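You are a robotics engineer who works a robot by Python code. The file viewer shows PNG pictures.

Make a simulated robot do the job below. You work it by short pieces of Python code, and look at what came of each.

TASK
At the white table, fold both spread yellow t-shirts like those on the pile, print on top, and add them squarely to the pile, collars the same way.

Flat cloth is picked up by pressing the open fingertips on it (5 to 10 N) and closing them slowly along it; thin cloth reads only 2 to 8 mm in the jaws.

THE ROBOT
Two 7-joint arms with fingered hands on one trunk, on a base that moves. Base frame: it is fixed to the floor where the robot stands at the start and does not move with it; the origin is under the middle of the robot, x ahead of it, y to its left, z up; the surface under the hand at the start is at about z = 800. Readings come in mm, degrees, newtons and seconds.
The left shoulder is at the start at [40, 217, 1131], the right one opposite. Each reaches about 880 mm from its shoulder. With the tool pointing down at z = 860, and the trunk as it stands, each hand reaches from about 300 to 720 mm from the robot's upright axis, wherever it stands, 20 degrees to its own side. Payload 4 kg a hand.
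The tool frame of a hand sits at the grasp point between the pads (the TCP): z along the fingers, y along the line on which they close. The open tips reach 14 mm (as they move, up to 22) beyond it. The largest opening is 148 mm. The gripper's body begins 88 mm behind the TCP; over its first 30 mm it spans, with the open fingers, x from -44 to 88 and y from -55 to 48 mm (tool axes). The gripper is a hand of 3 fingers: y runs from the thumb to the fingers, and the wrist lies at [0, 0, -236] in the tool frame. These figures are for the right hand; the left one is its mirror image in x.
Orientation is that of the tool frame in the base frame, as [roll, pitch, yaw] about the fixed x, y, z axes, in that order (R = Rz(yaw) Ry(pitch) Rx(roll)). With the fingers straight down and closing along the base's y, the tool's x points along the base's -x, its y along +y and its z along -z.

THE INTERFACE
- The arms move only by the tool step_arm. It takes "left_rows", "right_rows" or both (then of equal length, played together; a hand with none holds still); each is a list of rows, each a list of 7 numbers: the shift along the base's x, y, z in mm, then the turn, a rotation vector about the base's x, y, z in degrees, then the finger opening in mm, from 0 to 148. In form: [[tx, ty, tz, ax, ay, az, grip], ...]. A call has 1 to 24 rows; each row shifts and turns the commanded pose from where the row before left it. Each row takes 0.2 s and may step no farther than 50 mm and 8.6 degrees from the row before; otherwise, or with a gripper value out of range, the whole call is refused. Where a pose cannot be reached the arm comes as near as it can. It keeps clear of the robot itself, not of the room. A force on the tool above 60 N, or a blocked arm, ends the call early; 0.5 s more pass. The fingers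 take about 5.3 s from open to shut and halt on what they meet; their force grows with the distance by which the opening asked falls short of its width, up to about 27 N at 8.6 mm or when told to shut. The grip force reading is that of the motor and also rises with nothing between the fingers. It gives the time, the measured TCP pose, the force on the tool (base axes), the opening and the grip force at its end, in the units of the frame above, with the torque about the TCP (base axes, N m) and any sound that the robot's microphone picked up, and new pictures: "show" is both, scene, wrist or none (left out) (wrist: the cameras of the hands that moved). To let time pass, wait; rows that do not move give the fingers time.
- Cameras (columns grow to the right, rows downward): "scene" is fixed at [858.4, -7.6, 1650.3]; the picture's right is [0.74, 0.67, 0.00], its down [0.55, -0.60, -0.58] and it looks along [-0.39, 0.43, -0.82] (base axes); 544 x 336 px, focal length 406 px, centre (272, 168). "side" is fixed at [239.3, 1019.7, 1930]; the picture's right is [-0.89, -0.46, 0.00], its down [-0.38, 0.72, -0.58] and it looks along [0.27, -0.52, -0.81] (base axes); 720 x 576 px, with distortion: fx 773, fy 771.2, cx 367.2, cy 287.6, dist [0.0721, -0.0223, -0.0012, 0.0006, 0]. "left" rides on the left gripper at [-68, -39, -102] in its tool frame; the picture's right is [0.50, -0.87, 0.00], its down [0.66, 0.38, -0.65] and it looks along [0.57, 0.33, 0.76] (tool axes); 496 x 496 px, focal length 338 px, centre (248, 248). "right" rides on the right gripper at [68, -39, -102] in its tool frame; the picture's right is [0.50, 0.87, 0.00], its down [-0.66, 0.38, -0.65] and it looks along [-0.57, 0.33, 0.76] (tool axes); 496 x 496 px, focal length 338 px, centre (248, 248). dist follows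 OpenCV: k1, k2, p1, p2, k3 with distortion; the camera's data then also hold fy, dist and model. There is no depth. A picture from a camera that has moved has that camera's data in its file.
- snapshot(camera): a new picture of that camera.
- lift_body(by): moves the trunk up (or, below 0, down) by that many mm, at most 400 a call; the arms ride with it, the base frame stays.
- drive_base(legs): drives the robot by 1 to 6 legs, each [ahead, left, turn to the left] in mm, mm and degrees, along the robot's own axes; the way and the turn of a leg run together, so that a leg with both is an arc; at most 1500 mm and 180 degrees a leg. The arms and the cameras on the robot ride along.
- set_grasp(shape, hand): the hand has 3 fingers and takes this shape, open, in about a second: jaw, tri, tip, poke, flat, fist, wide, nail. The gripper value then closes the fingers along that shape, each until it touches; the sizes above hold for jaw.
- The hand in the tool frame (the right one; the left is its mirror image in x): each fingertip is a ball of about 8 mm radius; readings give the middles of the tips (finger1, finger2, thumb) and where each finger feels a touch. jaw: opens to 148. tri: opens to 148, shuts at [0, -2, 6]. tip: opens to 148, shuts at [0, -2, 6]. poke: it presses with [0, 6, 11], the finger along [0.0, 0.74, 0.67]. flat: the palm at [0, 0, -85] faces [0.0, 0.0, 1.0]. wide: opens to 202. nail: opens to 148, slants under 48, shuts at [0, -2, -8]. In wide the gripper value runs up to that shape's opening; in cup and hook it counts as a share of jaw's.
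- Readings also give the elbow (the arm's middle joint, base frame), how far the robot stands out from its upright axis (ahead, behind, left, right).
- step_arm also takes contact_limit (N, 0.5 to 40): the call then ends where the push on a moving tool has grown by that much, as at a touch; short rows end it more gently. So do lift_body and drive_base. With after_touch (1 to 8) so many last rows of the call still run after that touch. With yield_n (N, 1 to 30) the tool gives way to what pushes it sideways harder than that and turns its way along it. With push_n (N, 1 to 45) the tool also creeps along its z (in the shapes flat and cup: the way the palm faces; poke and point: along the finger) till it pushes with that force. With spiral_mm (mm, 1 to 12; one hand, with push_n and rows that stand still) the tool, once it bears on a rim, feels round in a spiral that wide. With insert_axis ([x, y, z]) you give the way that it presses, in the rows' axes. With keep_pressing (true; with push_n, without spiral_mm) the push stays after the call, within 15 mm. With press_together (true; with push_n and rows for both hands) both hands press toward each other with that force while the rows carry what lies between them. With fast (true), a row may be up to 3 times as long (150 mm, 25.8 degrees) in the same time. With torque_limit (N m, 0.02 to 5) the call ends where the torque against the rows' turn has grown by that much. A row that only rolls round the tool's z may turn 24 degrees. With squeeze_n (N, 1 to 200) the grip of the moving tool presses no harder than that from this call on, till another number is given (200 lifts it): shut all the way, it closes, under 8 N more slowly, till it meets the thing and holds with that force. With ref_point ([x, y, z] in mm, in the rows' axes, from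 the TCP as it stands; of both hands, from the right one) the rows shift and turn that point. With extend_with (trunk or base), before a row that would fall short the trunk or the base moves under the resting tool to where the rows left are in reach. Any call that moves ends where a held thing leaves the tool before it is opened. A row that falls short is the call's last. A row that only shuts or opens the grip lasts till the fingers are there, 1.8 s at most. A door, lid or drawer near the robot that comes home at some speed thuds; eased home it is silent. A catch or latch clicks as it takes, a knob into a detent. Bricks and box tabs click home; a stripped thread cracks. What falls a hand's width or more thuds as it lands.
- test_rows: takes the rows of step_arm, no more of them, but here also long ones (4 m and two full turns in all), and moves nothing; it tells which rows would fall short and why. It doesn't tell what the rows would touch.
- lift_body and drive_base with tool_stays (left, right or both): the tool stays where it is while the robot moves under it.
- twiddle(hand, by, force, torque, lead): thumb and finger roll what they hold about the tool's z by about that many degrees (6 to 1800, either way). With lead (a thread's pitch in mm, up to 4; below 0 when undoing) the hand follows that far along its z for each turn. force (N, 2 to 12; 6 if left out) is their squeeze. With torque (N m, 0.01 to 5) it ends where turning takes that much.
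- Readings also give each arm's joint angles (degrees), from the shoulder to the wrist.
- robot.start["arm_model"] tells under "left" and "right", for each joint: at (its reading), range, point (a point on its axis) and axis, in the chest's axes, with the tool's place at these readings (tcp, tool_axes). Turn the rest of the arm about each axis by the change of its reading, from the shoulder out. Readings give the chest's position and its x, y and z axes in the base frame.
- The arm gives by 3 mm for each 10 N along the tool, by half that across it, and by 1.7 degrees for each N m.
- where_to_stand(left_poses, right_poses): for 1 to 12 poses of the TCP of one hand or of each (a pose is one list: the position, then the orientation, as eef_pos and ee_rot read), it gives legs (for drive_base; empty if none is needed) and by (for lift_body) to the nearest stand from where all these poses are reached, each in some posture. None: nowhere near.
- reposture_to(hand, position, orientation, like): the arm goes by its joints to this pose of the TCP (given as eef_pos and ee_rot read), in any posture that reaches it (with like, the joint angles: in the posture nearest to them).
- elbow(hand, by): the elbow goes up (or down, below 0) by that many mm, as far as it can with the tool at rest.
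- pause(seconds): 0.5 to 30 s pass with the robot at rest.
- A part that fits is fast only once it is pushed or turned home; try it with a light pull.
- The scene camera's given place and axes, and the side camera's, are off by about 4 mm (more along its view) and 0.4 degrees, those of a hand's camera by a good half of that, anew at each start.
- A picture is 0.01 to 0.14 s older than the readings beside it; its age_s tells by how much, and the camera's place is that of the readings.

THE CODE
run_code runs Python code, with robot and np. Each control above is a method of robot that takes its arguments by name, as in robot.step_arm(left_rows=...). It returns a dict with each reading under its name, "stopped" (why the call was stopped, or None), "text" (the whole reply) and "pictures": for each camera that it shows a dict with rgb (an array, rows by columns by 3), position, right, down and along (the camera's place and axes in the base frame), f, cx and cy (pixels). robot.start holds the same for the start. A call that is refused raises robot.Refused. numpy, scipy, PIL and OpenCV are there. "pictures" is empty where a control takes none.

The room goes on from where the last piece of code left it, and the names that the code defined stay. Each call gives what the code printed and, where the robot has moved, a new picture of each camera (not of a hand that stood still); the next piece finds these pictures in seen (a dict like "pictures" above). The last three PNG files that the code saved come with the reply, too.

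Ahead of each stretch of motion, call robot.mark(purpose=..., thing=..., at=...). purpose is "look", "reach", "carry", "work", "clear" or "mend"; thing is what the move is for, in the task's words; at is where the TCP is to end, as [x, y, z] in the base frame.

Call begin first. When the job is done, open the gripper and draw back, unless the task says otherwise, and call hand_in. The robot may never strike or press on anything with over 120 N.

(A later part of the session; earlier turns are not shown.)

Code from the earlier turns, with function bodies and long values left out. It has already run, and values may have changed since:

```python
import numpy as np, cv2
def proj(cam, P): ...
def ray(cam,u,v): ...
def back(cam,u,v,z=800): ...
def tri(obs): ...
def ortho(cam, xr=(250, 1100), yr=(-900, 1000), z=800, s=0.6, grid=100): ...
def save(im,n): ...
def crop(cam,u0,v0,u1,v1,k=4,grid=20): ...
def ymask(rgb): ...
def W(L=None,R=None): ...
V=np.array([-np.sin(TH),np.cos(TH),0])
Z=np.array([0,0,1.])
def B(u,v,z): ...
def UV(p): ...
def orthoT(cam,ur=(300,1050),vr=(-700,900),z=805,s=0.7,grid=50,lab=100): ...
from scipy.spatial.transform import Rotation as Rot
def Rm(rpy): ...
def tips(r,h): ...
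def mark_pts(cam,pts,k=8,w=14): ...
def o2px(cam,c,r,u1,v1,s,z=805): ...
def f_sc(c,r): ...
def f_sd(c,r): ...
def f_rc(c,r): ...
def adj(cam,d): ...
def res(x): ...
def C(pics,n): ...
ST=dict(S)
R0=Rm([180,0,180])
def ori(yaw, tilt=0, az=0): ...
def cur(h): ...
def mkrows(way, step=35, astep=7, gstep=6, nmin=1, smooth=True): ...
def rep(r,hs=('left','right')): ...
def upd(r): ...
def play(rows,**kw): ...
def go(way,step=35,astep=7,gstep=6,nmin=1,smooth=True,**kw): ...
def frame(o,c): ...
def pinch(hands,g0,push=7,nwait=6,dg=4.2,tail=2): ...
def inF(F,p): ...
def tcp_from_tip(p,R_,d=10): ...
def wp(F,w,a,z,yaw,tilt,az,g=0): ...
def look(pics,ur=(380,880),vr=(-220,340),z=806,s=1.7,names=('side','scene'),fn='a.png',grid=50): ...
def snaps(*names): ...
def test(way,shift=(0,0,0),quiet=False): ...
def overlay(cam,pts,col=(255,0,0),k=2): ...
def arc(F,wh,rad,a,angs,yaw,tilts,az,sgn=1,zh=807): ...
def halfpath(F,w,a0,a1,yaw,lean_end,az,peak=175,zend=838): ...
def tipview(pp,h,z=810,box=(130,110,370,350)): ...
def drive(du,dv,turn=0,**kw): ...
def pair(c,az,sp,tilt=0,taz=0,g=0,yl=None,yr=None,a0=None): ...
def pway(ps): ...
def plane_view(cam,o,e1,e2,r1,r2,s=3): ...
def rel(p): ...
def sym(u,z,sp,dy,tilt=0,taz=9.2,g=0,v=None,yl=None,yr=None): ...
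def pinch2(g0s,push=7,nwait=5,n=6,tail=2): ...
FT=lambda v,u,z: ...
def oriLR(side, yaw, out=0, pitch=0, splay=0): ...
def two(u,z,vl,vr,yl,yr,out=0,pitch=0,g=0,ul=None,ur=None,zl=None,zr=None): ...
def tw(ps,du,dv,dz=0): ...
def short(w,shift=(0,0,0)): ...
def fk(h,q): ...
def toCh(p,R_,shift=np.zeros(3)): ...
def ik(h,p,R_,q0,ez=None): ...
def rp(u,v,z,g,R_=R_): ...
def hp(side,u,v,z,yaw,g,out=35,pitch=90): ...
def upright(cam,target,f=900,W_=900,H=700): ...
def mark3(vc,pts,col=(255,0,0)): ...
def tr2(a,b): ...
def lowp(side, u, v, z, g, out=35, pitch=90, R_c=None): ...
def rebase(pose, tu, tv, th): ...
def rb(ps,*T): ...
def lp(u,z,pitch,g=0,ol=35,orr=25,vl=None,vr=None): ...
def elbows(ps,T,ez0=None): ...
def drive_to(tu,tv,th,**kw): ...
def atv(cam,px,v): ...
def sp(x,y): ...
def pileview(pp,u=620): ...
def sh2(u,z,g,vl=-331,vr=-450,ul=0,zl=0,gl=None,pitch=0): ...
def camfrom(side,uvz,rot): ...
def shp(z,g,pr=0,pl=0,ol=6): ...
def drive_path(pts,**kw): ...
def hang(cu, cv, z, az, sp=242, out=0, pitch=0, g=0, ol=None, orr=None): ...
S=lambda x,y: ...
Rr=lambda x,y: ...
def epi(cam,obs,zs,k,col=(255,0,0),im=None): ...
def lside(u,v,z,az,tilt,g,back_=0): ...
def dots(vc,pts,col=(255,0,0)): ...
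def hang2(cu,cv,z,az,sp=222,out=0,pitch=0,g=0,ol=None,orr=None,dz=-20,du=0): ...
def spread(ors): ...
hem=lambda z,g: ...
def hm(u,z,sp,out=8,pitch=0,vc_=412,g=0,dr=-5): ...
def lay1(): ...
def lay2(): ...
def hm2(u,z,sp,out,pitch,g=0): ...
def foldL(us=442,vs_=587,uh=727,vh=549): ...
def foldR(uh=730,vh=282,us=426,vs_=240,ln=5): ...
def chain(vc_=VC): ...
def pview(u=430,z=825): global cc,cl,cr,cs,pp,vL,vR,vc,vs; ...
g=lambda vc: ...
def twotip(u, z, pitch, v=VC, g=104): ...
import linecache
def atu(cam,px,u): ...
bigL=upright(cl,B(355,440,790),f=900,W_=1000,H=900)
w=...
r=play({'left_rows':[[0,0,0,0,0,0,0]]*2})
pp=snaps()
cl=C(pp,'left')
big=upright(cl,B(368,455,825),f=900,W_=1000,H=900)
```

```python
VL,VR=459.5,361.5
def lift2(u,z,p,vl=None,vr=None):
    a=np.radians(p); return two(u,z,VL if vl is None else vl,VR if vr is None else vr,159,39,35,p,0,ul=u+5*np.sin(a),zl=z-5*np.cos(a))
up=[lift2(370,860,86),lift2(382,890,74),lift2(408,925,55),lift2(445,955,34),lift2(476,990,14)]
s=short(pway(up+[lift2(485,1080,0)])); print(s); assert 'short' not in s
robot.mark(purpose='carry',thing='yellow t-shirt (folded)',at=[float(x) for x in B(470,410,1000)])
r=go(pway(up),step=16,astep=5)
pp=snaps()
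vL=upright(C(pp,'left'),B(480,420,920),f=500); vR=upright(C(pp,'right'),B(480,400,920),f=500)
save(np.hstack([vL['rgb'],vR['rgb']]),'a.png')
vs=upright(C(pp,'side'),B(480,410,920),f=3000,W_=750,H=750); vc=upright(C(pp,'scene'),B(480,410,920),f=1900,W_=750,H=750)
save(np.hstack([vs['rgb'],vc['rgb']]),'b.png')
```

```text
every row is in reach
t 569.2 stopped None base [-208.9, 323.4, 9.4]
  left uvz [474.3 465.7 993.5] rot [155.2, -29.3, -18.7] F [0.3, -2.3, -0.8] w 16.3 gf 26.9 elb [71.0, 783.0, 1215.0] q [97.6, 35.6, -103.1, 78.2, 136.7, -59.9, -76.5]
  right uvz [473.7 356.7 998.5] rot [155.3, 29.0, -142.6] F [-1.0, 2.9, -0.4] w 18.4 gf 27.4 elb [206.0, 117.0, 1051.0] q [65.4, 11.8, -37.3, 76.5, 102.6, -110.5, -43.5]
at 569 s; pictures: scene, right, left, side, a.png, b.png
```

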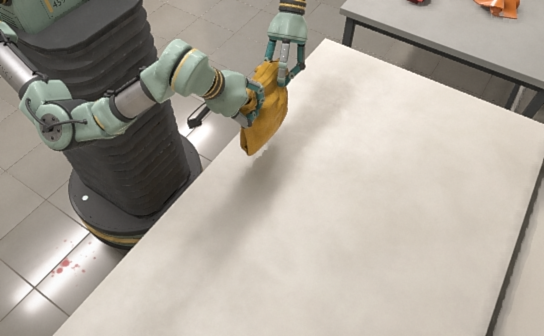

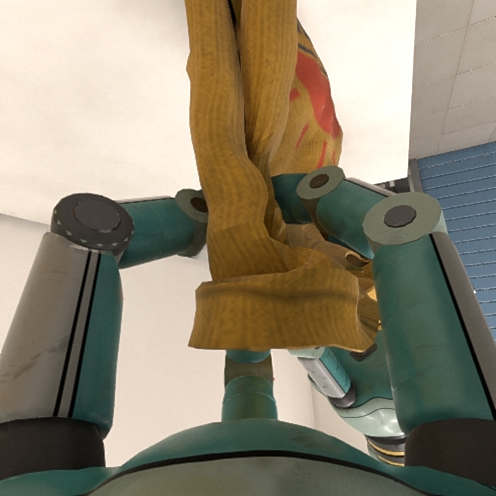

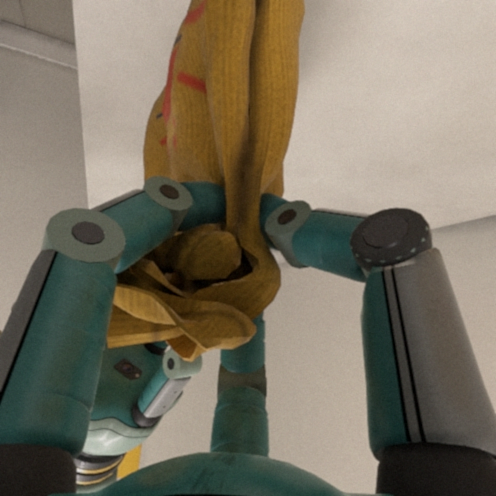

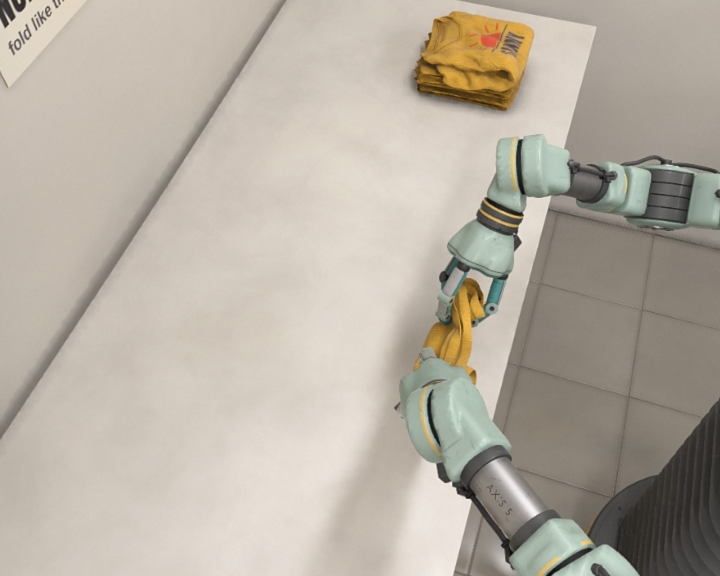

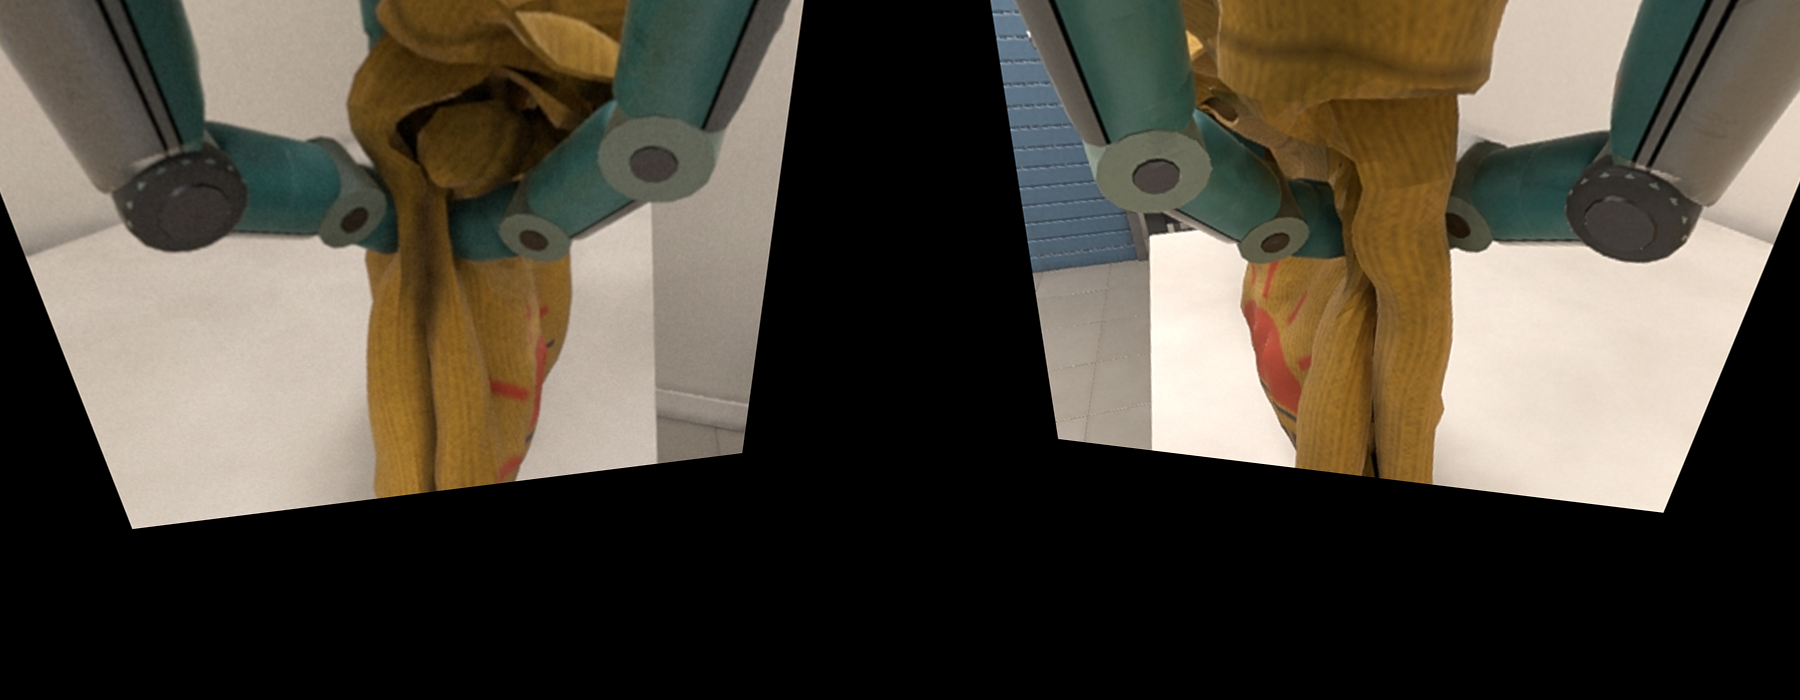

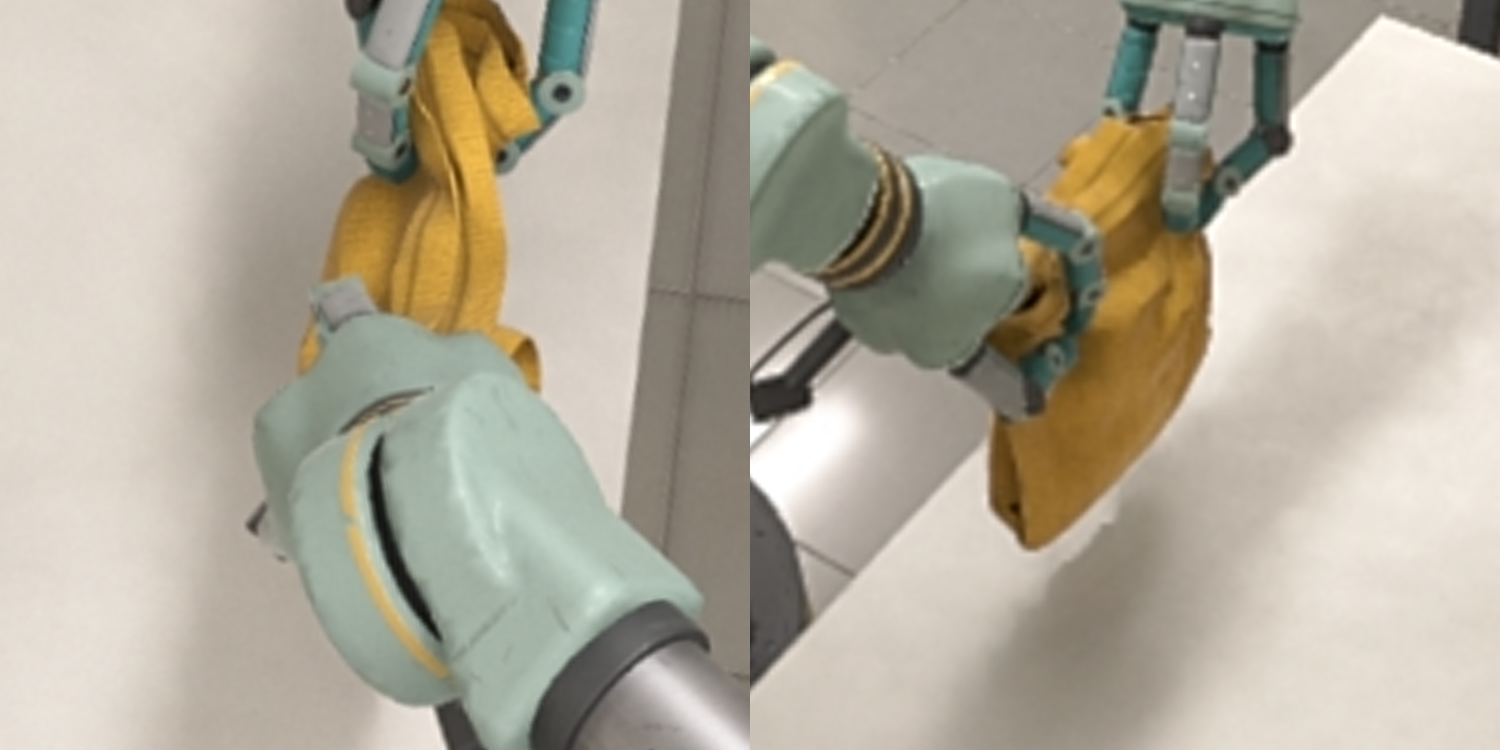

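```python
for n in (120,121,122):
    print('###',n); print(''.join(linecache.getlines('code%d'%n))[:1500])
for px in ((280,547),(350,470),(420,400),(455,340)):
    print(px,[atu(vc,px,u) for u in (475,485,495)])
cs=C(pp,'side')
save(np.hstack([cv2.resize(pp['side']['rgb'][0:140,390:570],None,fx=5,fy=5,interpolation=cv2.INTER_CUBIC),orthoT(cs,(450,770),(-540,-250),z=890,s=701/320,grid=25,lab=50)[:700]]),'a.png')
save(plane_view(C(pp,'scene'),B(486,0,0),-V,Z,(-560,-260),(790,1060),s=3),'b.png')
```

```text
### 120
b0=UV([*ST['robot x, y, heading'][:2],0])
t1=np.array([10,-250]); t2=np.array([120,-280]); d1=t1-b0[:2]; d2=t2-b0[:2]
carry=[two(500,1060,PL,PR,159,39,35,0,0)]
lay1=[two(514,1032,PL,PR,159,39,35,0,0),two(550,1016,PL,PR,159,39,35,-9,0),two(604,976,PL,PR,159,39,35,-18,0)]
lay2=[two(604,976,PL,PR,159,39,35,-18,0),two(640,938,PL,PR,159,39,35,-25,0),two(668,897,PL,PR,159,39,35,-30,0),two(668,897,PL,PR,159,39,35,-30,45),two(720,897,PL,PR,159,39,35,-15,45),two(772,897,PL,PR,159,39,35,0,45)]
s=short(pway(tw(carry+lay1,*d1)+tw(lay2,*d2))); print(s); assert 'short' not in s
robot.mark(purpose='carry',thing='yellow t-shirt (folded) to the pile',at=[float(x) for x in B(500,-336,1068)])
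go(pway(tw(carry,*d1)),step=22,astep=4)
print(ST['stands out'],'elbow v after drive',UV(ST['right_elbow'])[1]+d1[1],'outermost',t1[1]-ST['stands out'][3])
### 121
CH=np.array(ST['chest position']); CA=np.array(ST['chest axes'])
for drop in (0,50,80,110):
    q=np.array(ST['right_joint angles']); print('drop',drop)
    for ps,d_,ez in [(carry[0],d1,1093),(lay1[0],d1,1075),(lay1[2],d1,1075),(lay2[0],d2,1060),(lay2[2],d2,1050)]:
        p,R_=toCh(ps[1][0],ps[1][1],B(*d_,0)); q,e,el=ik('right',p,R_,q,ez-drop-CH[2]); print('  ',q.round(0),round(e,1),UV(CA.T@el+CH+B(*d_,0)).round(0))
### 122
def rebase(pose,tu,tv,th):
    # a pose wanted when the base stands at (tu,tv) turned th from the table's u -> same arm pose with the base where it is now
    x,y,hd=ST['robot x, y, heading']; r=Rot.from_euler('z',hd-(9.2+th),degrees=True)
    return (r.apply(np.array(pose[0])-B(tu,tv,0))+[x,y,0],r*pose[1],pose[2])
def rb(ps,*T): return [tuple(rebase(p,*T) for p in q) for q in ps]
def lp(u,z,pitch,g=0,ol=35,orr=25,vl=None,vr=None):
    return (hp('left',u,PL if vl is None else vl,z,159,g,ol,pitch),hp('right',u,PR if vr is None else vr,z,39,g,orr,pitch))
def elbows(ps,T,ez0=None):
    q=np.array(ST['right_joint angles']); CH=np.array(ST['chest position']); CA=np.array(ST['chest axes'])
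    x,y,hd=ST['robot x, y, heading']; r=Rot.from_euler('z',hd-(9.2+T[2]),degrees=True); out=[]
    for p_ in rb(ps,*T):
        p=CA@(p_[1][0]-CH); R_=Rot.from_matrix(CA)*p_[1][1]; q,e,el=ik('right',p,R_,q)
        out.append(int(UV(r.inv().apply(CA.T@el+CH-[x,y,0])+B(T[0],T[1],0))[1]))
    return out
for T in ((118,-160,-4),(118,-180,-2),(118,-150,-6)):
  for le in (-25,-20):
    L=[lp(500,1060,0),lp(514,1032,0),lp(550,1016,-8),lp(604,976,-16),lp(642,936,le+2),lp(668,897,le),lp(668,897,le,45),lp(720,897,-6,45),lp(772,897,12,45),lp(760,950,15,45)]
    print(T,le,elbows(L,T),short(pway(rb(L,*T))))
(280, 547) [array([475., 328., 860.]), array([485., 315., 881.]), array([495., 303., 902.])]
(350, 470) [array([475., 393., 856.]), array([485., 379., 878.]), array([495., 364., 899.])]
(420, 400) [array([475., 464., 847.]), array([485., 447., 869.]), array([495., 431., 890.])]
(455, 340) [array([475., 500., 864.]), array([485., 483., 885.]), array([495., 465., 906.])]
at 569 s; pictures: a.png, b.png
```

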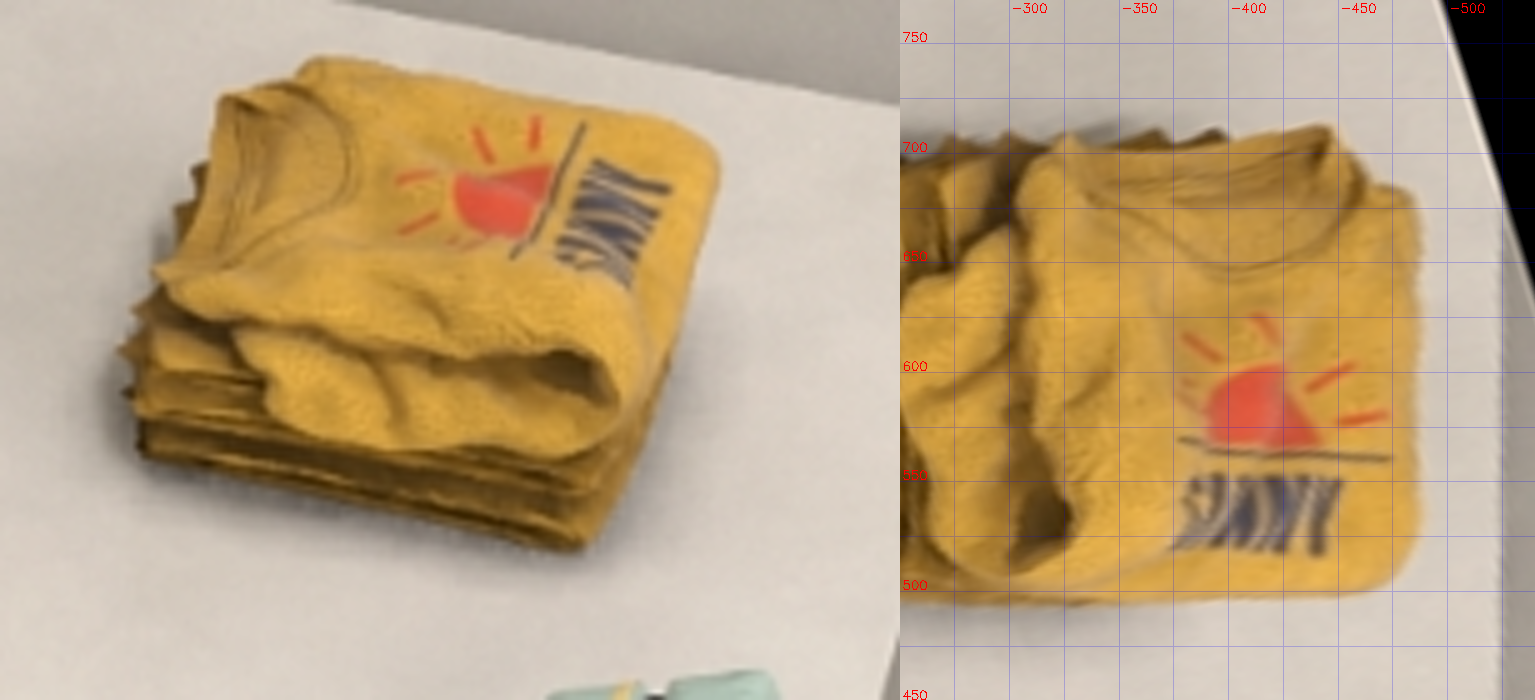

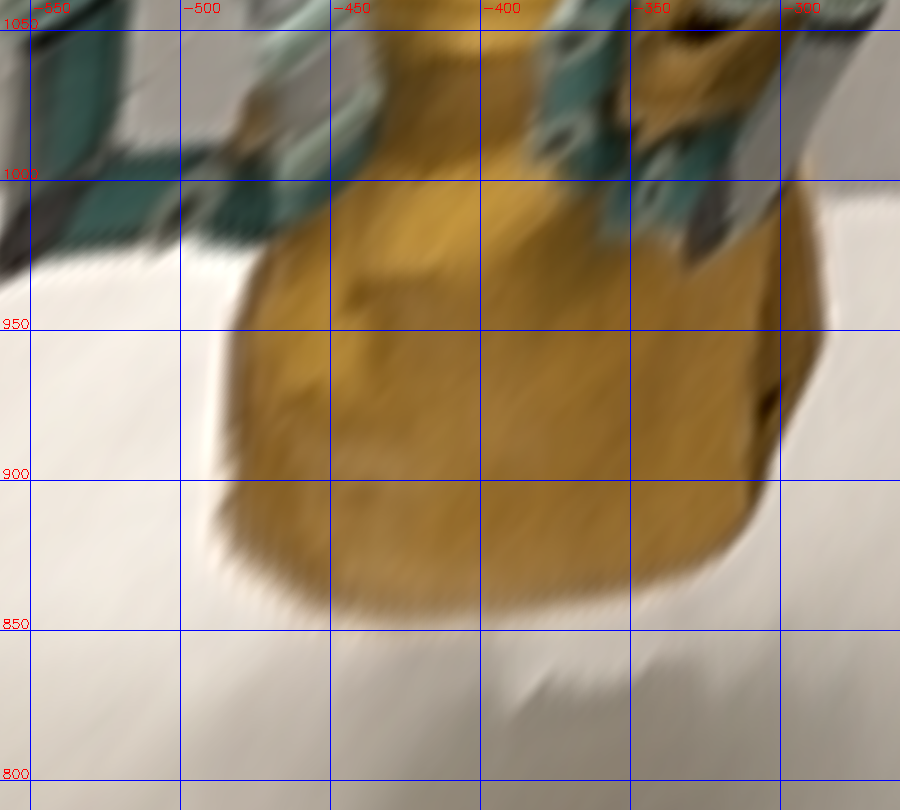

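```python
PL,PR=-353,-451
def lpb(u,z,pitch,g=0,ol=35,orr=25,dv=0,dzl=-3,sp=0):
    return (hp('left',u,PL+dv+sp,z+dzl,159,g,ol,pitch),hp('right',u,PR+dv-sp,z,39,g,orr,pitch))
T=(115,-155,-5)
A1=[lpb(620,1035,8,orr=32,dv=200),lpb(510,1065,2,orr=28,dv=90),lpb(472,1050,0,dv=10),lpb(474,1015,0),lpb(484,986,0)]
A2=[lpb(512,987,-4),lpb(545,977,-11,dzl=0),lpb(572,958,-18,dzl=3),lpb(591,933,-24,dzl=5),lpb(593,931,-23,42,dzl=5),lpb(632,928,-9,42,30,22,dzl=4),lpb(700,925,7,42,24,18,dzl=2),lpb(712,950,10,38,20,16),lpb(670,985,6,32,14,14)]
A3=[sh2(590,925,26),sh2(590,900,26),sh2(630,945,0),sh2(680,925,0,-333,-466)]
print(short(pway(rb(A1+A2+A3,*T)))); print(elbows(A1+A2+A3,T))
print([ (UV(rebase((B(0,0,0),R0,0),*T)[0])).round(0)])
q=np.array(ST['left_joint angles']); CH=np.array(ST['chest position']); CA=np.array(ST['chest axes'])
for p_ in rb(A1+A2+A3,*T):
    q,e,el=ik('left',CA@(p_[0][0]-CH),Rot.from_matrix(CA)*p_[0][1],q); print(q.round(0),round(e,1))
```

```text
every row is in reach
[-558, -664, -706, -709, -706, -690, -666, -638, -608, -608, -608, -589, -588, -613, -633, -630, -610, -577]
[array([-283.,  497.,    0.])]
[ 112.   38. -112.  109.  123.  -49.  -42.] 0.0
[ 122.   22. -113.  119.  117.  -39.  -15.] 0.0
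[ 123.    7. -113.  115.  111.  -32.   -3.] 0.0
[ 120.    4. -116.  115.  101.  -29.    3.] 0.0
[ 116.    4. -118.  113.   96.  -28.    4.] 0.0
[ 109.    8. -112.  105.  113.  -37.  -13.] 0.0
[ 100.    9. -105.   93.  129.  -49.  -26.] 0.0
[  94.    8. -101.   80.  141.  -60.  -34.] 0.0
[ 88.   5. -98.  67. 149. -70. -40.] 0.0
[ 88.   5. -99.  68. 148. -69. -40.] 0.0
[  93.    3. -103.   67.  137.  -65.  -40.] 0.0
[  95.   -2. -107.   60.  125.  -62.  -42.] 0.0
[  98.   -5. -109.   57.  126.  -66.  -40.] 0.0
[ 104.   -8. -110.   60.  135.  -76.  -32.] 0.0
[ 103.   -1. -113.   83.  127.  -63.  -21.] 0.0
[ 101.   -2. -114.   82.  124.  -61.  -21.] 0.0
[ 102.   -2. -110.   72.  133.  -71.  -28.] 0.0
[  97.   -6. -109.   55.  136.  -77.  -38.] 0.0
at 570 s; pictures: scene, side
```

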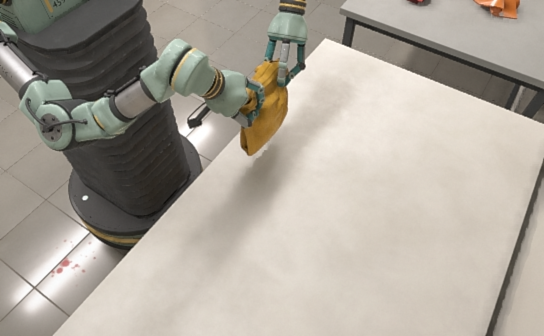

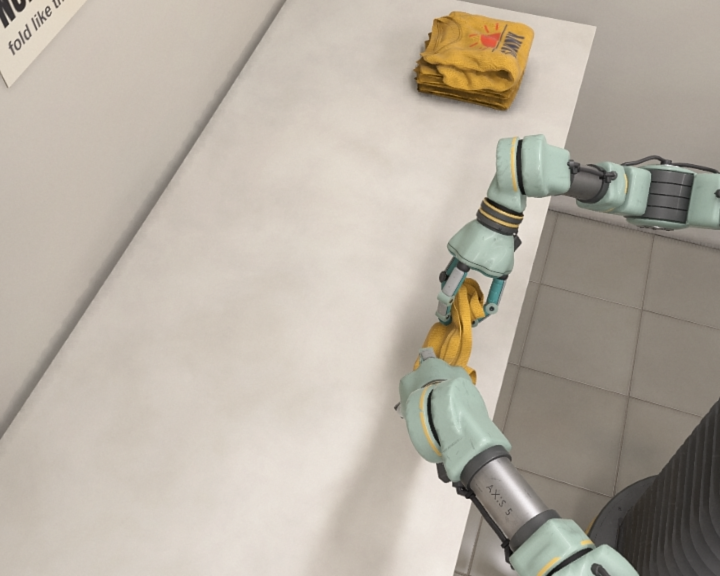

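```python
robot.mark(purpose='carry',thing='yellow t-shirt (folded) to the pile',at=[float(x) for x in B(745,-105,995)])
r=drive_to(110,-155,-5)
print(ST['stands out'],UV(ST['right_elbow']))
pp=snaps()
```

```text
t 573.0 stopped None base [134.1, -133.8, 4.3]
  left uvz [ 751.4 -103.2  993.3] rot [155.4, -29.4, -23.7] F [0.0, -1.3, -0.6] w 16.3 gf 27.2 elb [455.0, 297.0, 1215.0] q [97.6, 35.6, -103.0, 78.5, 136.3, -59.5, -76.4]
  right uvz [ 741.3 -210.7  997. ] rot [155.0, 29.1, -148.0] F [-1.0, 3.4, -0.5] w 18.4 gf 27.4 elb [533.0, -379.0, 1051.0] q [65.3, 11.9, -37.4, 76.8, 102.3, -110.2, -43.2]
base uv [ 111. -154.    0.] th -4.9
[670.0, 280.0, 480.0, 350.0] [ 465.54865915 -459.3413175  1051.        ]
at 573 s; pictures: scene, right, left, side
```

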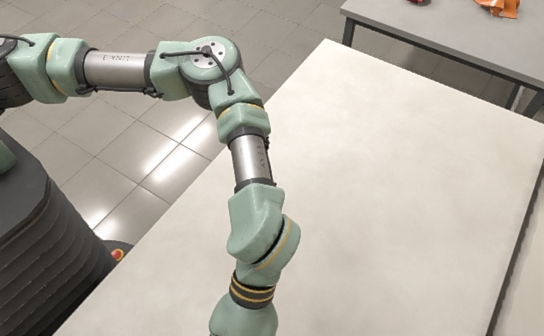

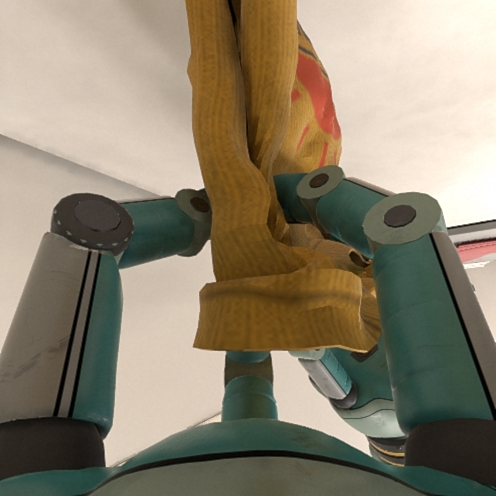

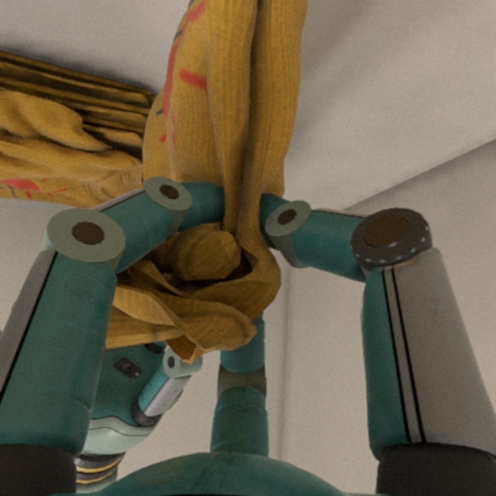

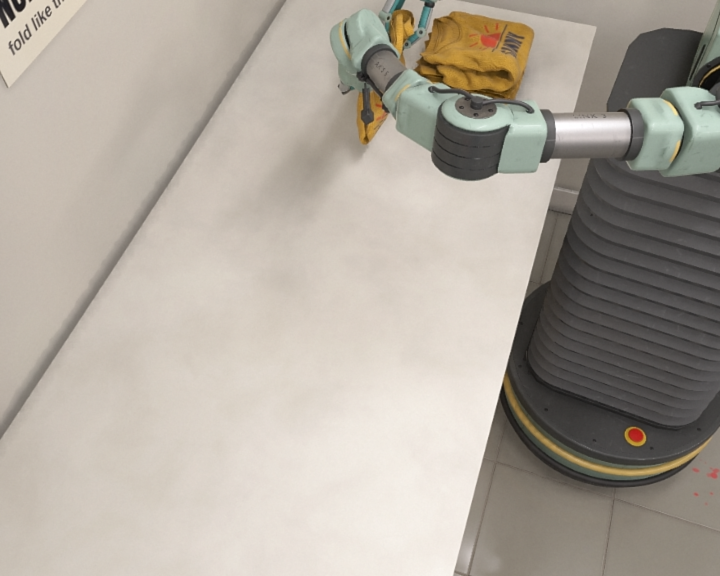

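```python
A1=[lpb(630,1048,8,orr=32,dv=205),lpb(520,1076,2,orr=28,dv=95),lpb(480,1062,0,dv=18),lpb(478,1035,0,dv=2)]
s=short(pway(A1+A2)); print(s,elbows(A1,(111,-154,-4.9))); assert 'short' not in s
robot.mark(purpose='carry',thing='yellow t-shirt (folded) onto the pile',at=[float(x) for x in B(591,-400,938)])
r=go(pway(A1),step=22,astep=4)
print(ST['stands out'],UV(ST['right_elbow']))
pp=snaps(); vL,vR=pileview(pp,520)
```

```text
every row is in reach [-553, -661, -705, -712]
t 579.9 stopped None base [136.5, -134.7, 4.5]
  left uvz [ 476.5 -342.6 1041. ] rot [148.6, -17.0, -16.1] F [0.3, -1.9, -0.3] w 16.0 gf 26.8 elb [469.0, 117.0, 1372.0] q [123.6, 5.4, -116.7, 114.8, 108.6, -27.3, -3.7]
  right uvz [ 476.6 -450.4 1044.3] rot [157.9, 12.2, -143.3] F [0.2, 2.8, 0.3] w 18.0 gf 26.8 elb [390.0, -650.0, 1129.0] q [66.8, 63.5, -42.7, 118.1, 152.6, -122.5, -25.8]
[450.0, 280.0, 300.0, 620.0] [ 281.06037138 -703.9922355  1129.        ]
at 580 s; pictures: scene, right, left, side, a.png, b.png
```

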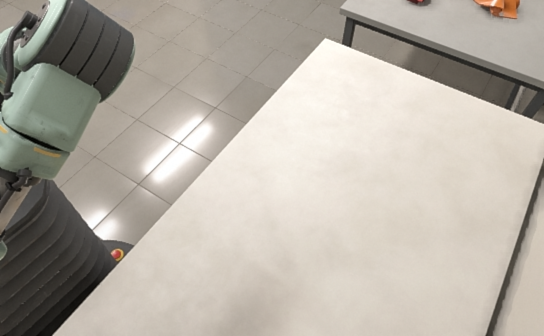

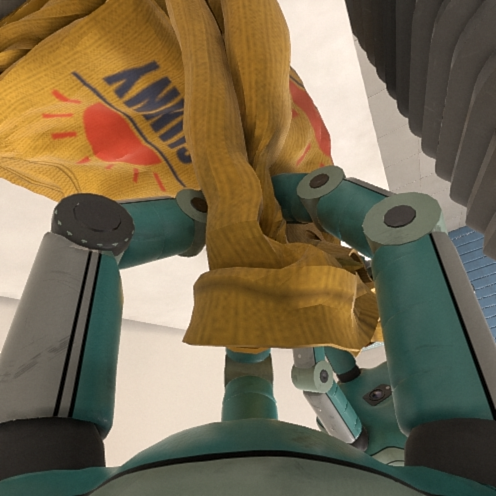

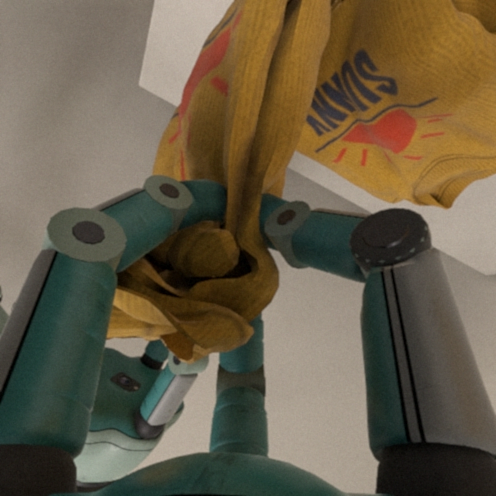

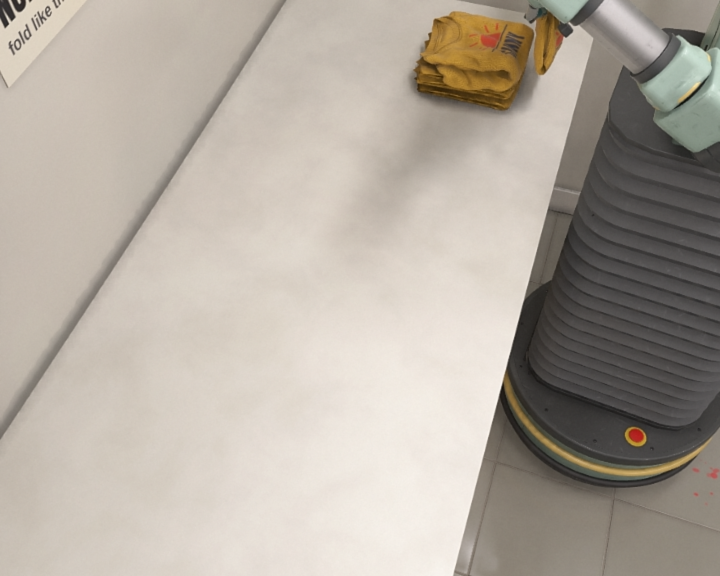

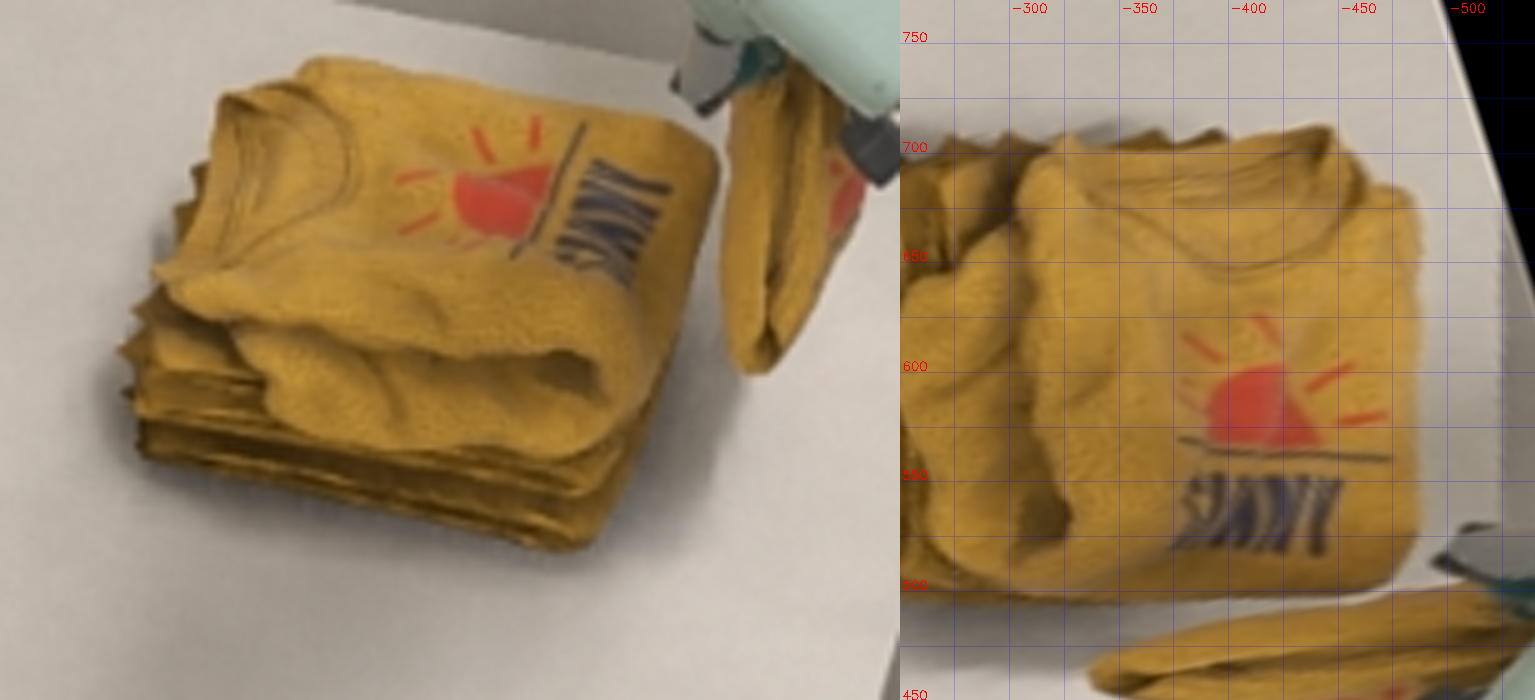

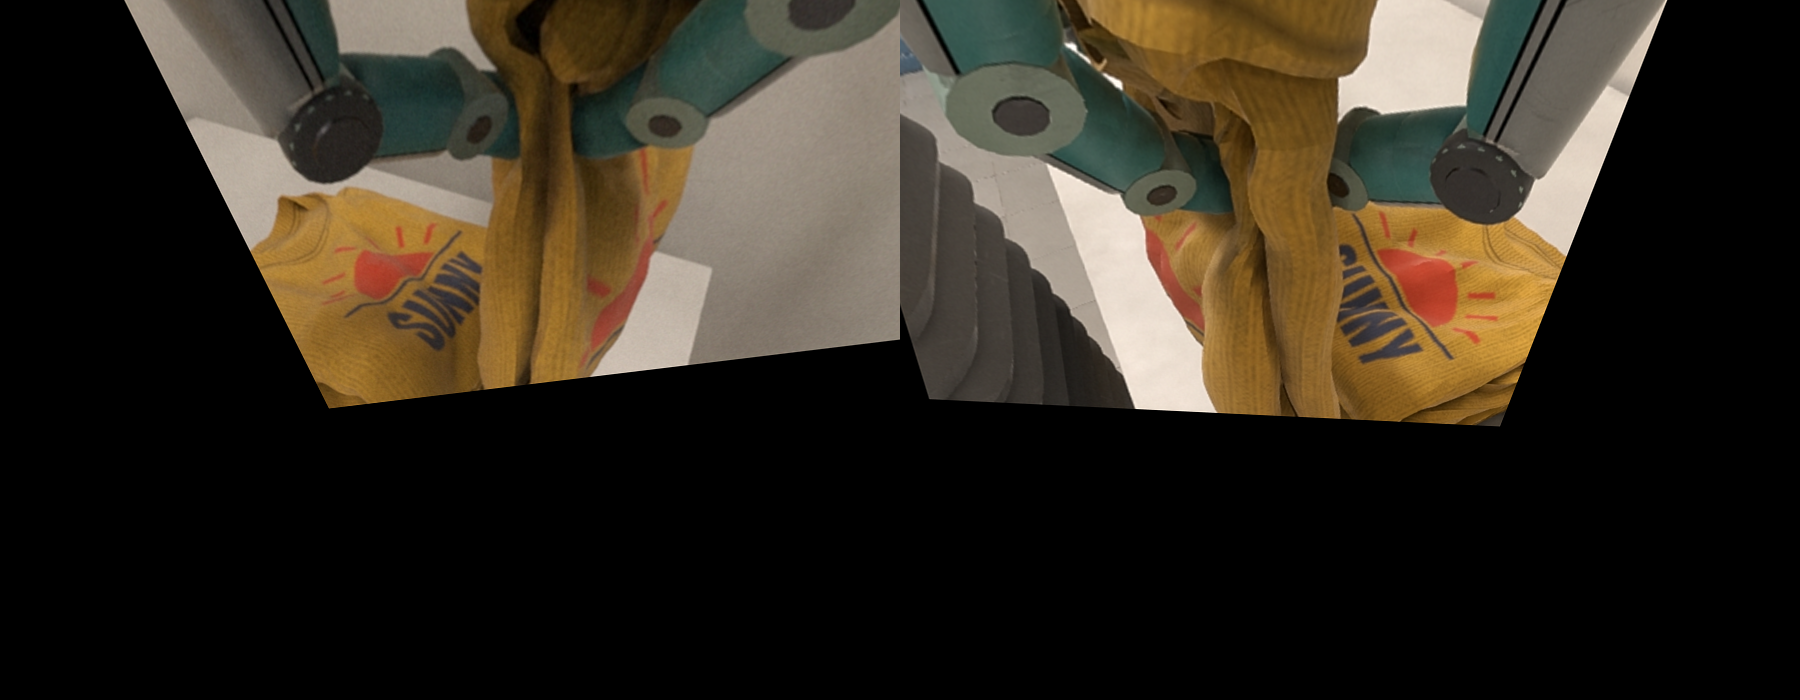

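```python
cs=C(pp,'side')
print('nose',[atv(cs,np.array((755,375))/5+[390,0],v) for v in (-308,-315,-322)],[atu(cs,np.array((755,375))/5+[390,0],u) for u in (472,478)])
L=[lpb(480,1005,0),lpb(486,984,0),lpb(512,986,-4),lpb(545,977,-11,dzl=0),lpb(572,958,-18,dzl=3),lpb(589,938,-24,dzl=5)]
s=short(pway(L)); print(s); assert 'short' not in s
r=go(pway(L),step=14,astep=3)
pp=snaps(); vL,vR=pileview(pp,570)
```

```text
nose [array([ 459., -308.,  913.]), array([ 459., -315.,  907.]), array([ 459., -322.,  901.])] [array([ 472., -597.,  683.]), array([ 478., -727.,  579.])]
every row is in reach
t 583.1 stopped None base [136.5, -134.7, 4.5]
  left uvz [ 592.6 -348.4  949.9] rot [138.6, 5.0, -15.2] F [0.7, -2.4, -0.3] w 15.6 gf 26.8 elb [523.0, 118.0, 1170.1] q [88.8, 5.4, -98.5, 68.6, 148.6, -69.2, -38.9]
  right uvz [ 592.5 -455.6  947.3] rot [147.3, -9.2, -143.3] F [-1.3, 2.6, 0.9] w 18.0 gf 27.4 elb [495.0, -539.0, 1114.0] q [74.3, 40.2, -64.8, 67.3, 161.3, -141.9, -32.8]
at 583 s; pictures: scene, right, left, side, a.png, b.png
```

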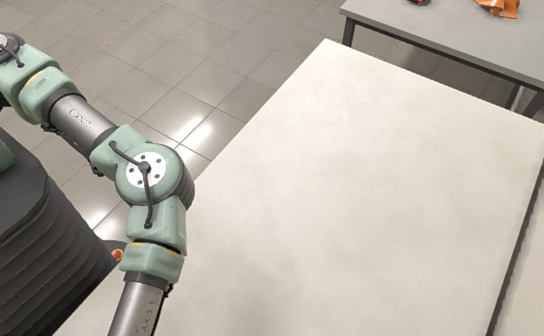

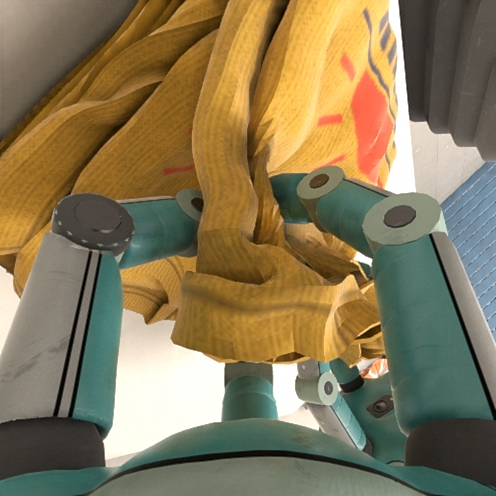

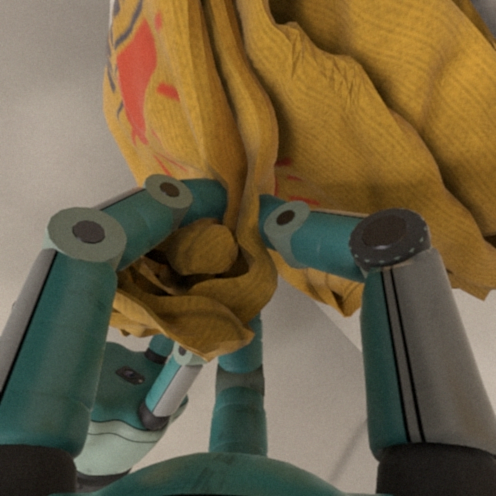

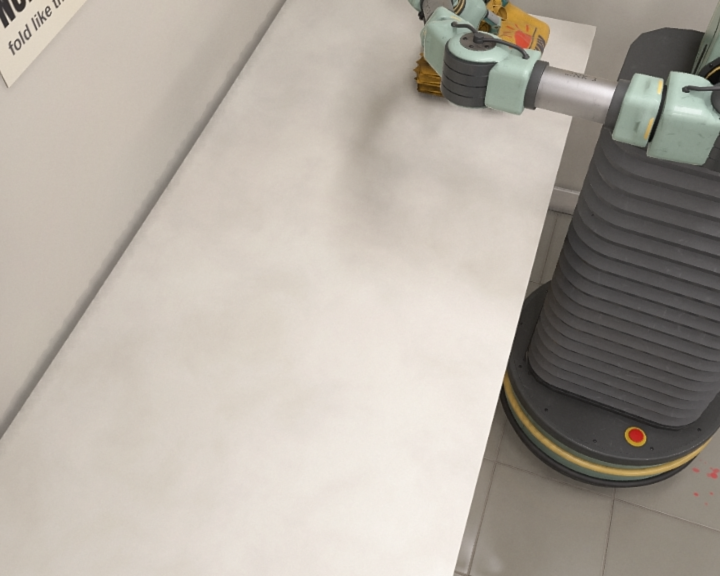

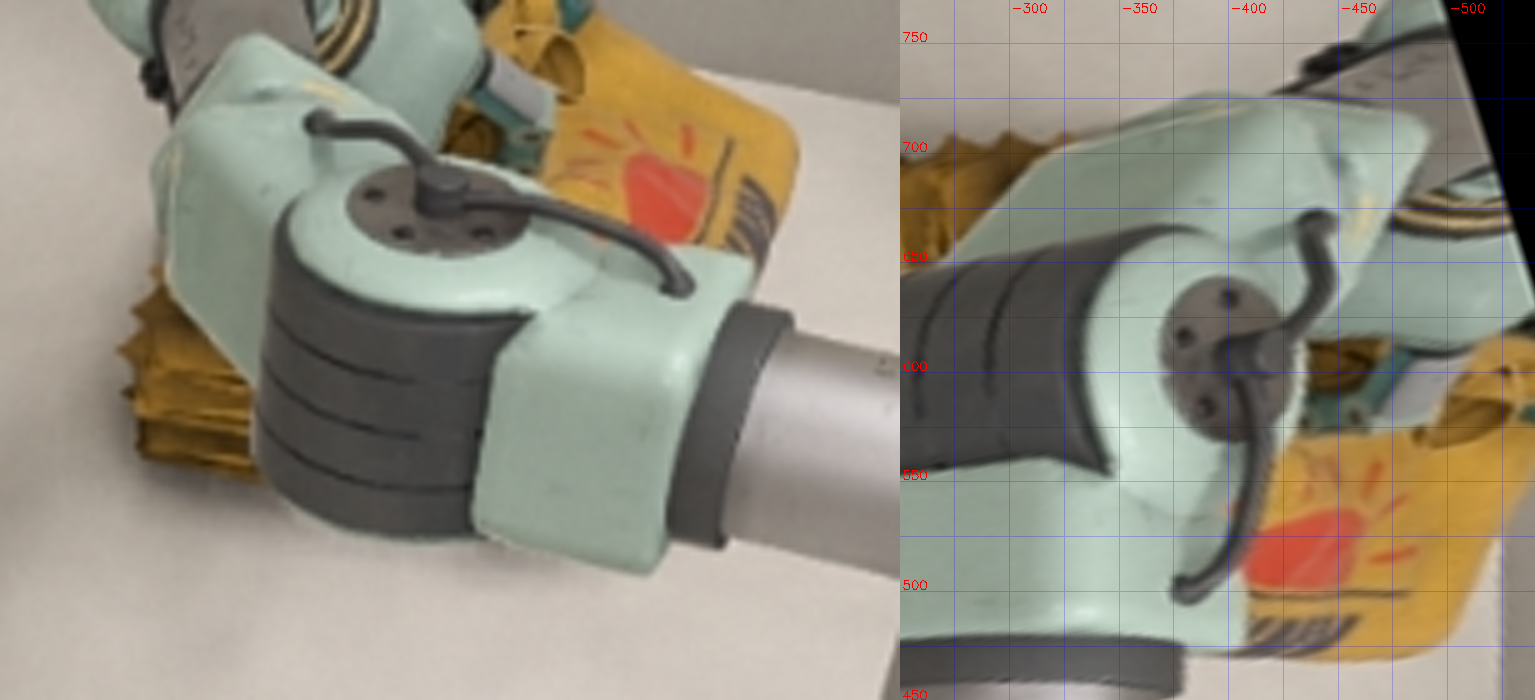

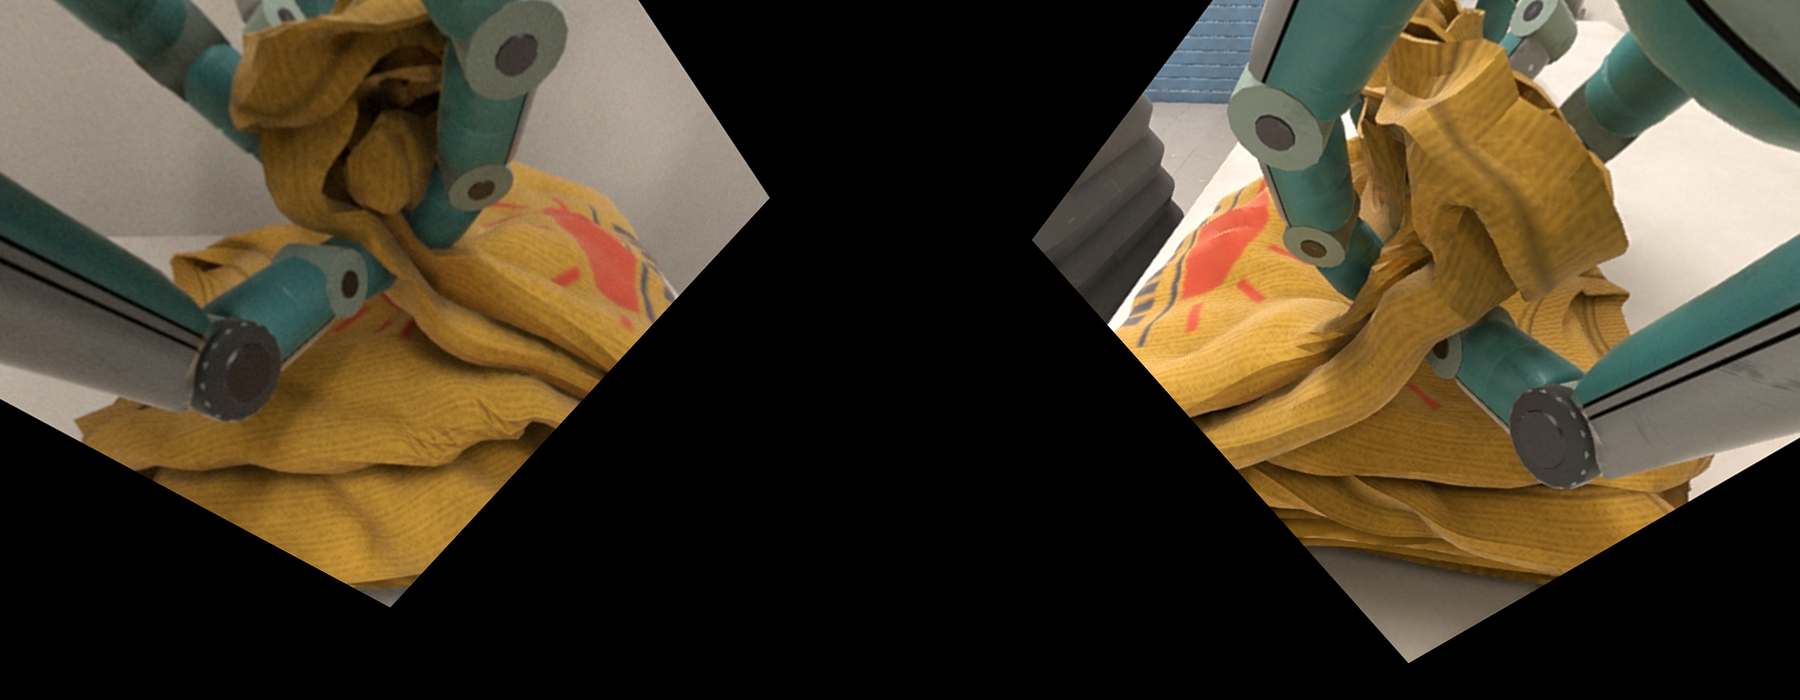

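```python
cs=C(pp,'side')
def sp5(x,y): return (x/5+390,y/5)
for nm,o in (('ray R1',[(cs,*sp5(690,138)),(vR,293,318)]),('ray R2',[(cs,*sp5(655,128)),(vR,352,291)]),('line R end',[(cs,*sp5(732,141)),(vR,243,345)]),('sun R corner',[(cs,*sp5(712,190)),(vR,282,297)])):
    X,e=tri(o); print(nm,UV(X).round(0),np.round(e,1))
for z in (870,885,900): print('nose R corner',UV(back(cs,*sp5(792,135),z)).round(0),'nose mid',UV(back(cs,*sp5(778,230),z)).round(0))
a=orthoT(C(pp,'left'),(440,740),(-520,-260),z=905,s=2.8,grid=25,lab=25)
b=orthoT(C(pp,'right'),(440,740),(-540,-280),z=895,s=2.8,grid=25,lab=25)
save(np.hstack([a,b]),'c.png')
```

```text
ray R1 [ 513. -443.  914.] [0.4 0.4]
ray R2 [ 531. -434.  921.] [3.8 3.8]
line R end [ 497. -454.  909.] [0.3 0.3]
sun R corner [ 499. -423.  907.] [0.8 0.8]
nose R corner [ 477. -520.  870.] nose mid [ 470. -456.  870.]
nose R corner [ 476. -499.  885.] nose mid [ 469. -435.  885.]
nose R corner [ 474. -478.  900.] nose mid [ 468. -415.  900.]
at 583 s; pictures: c.png
```

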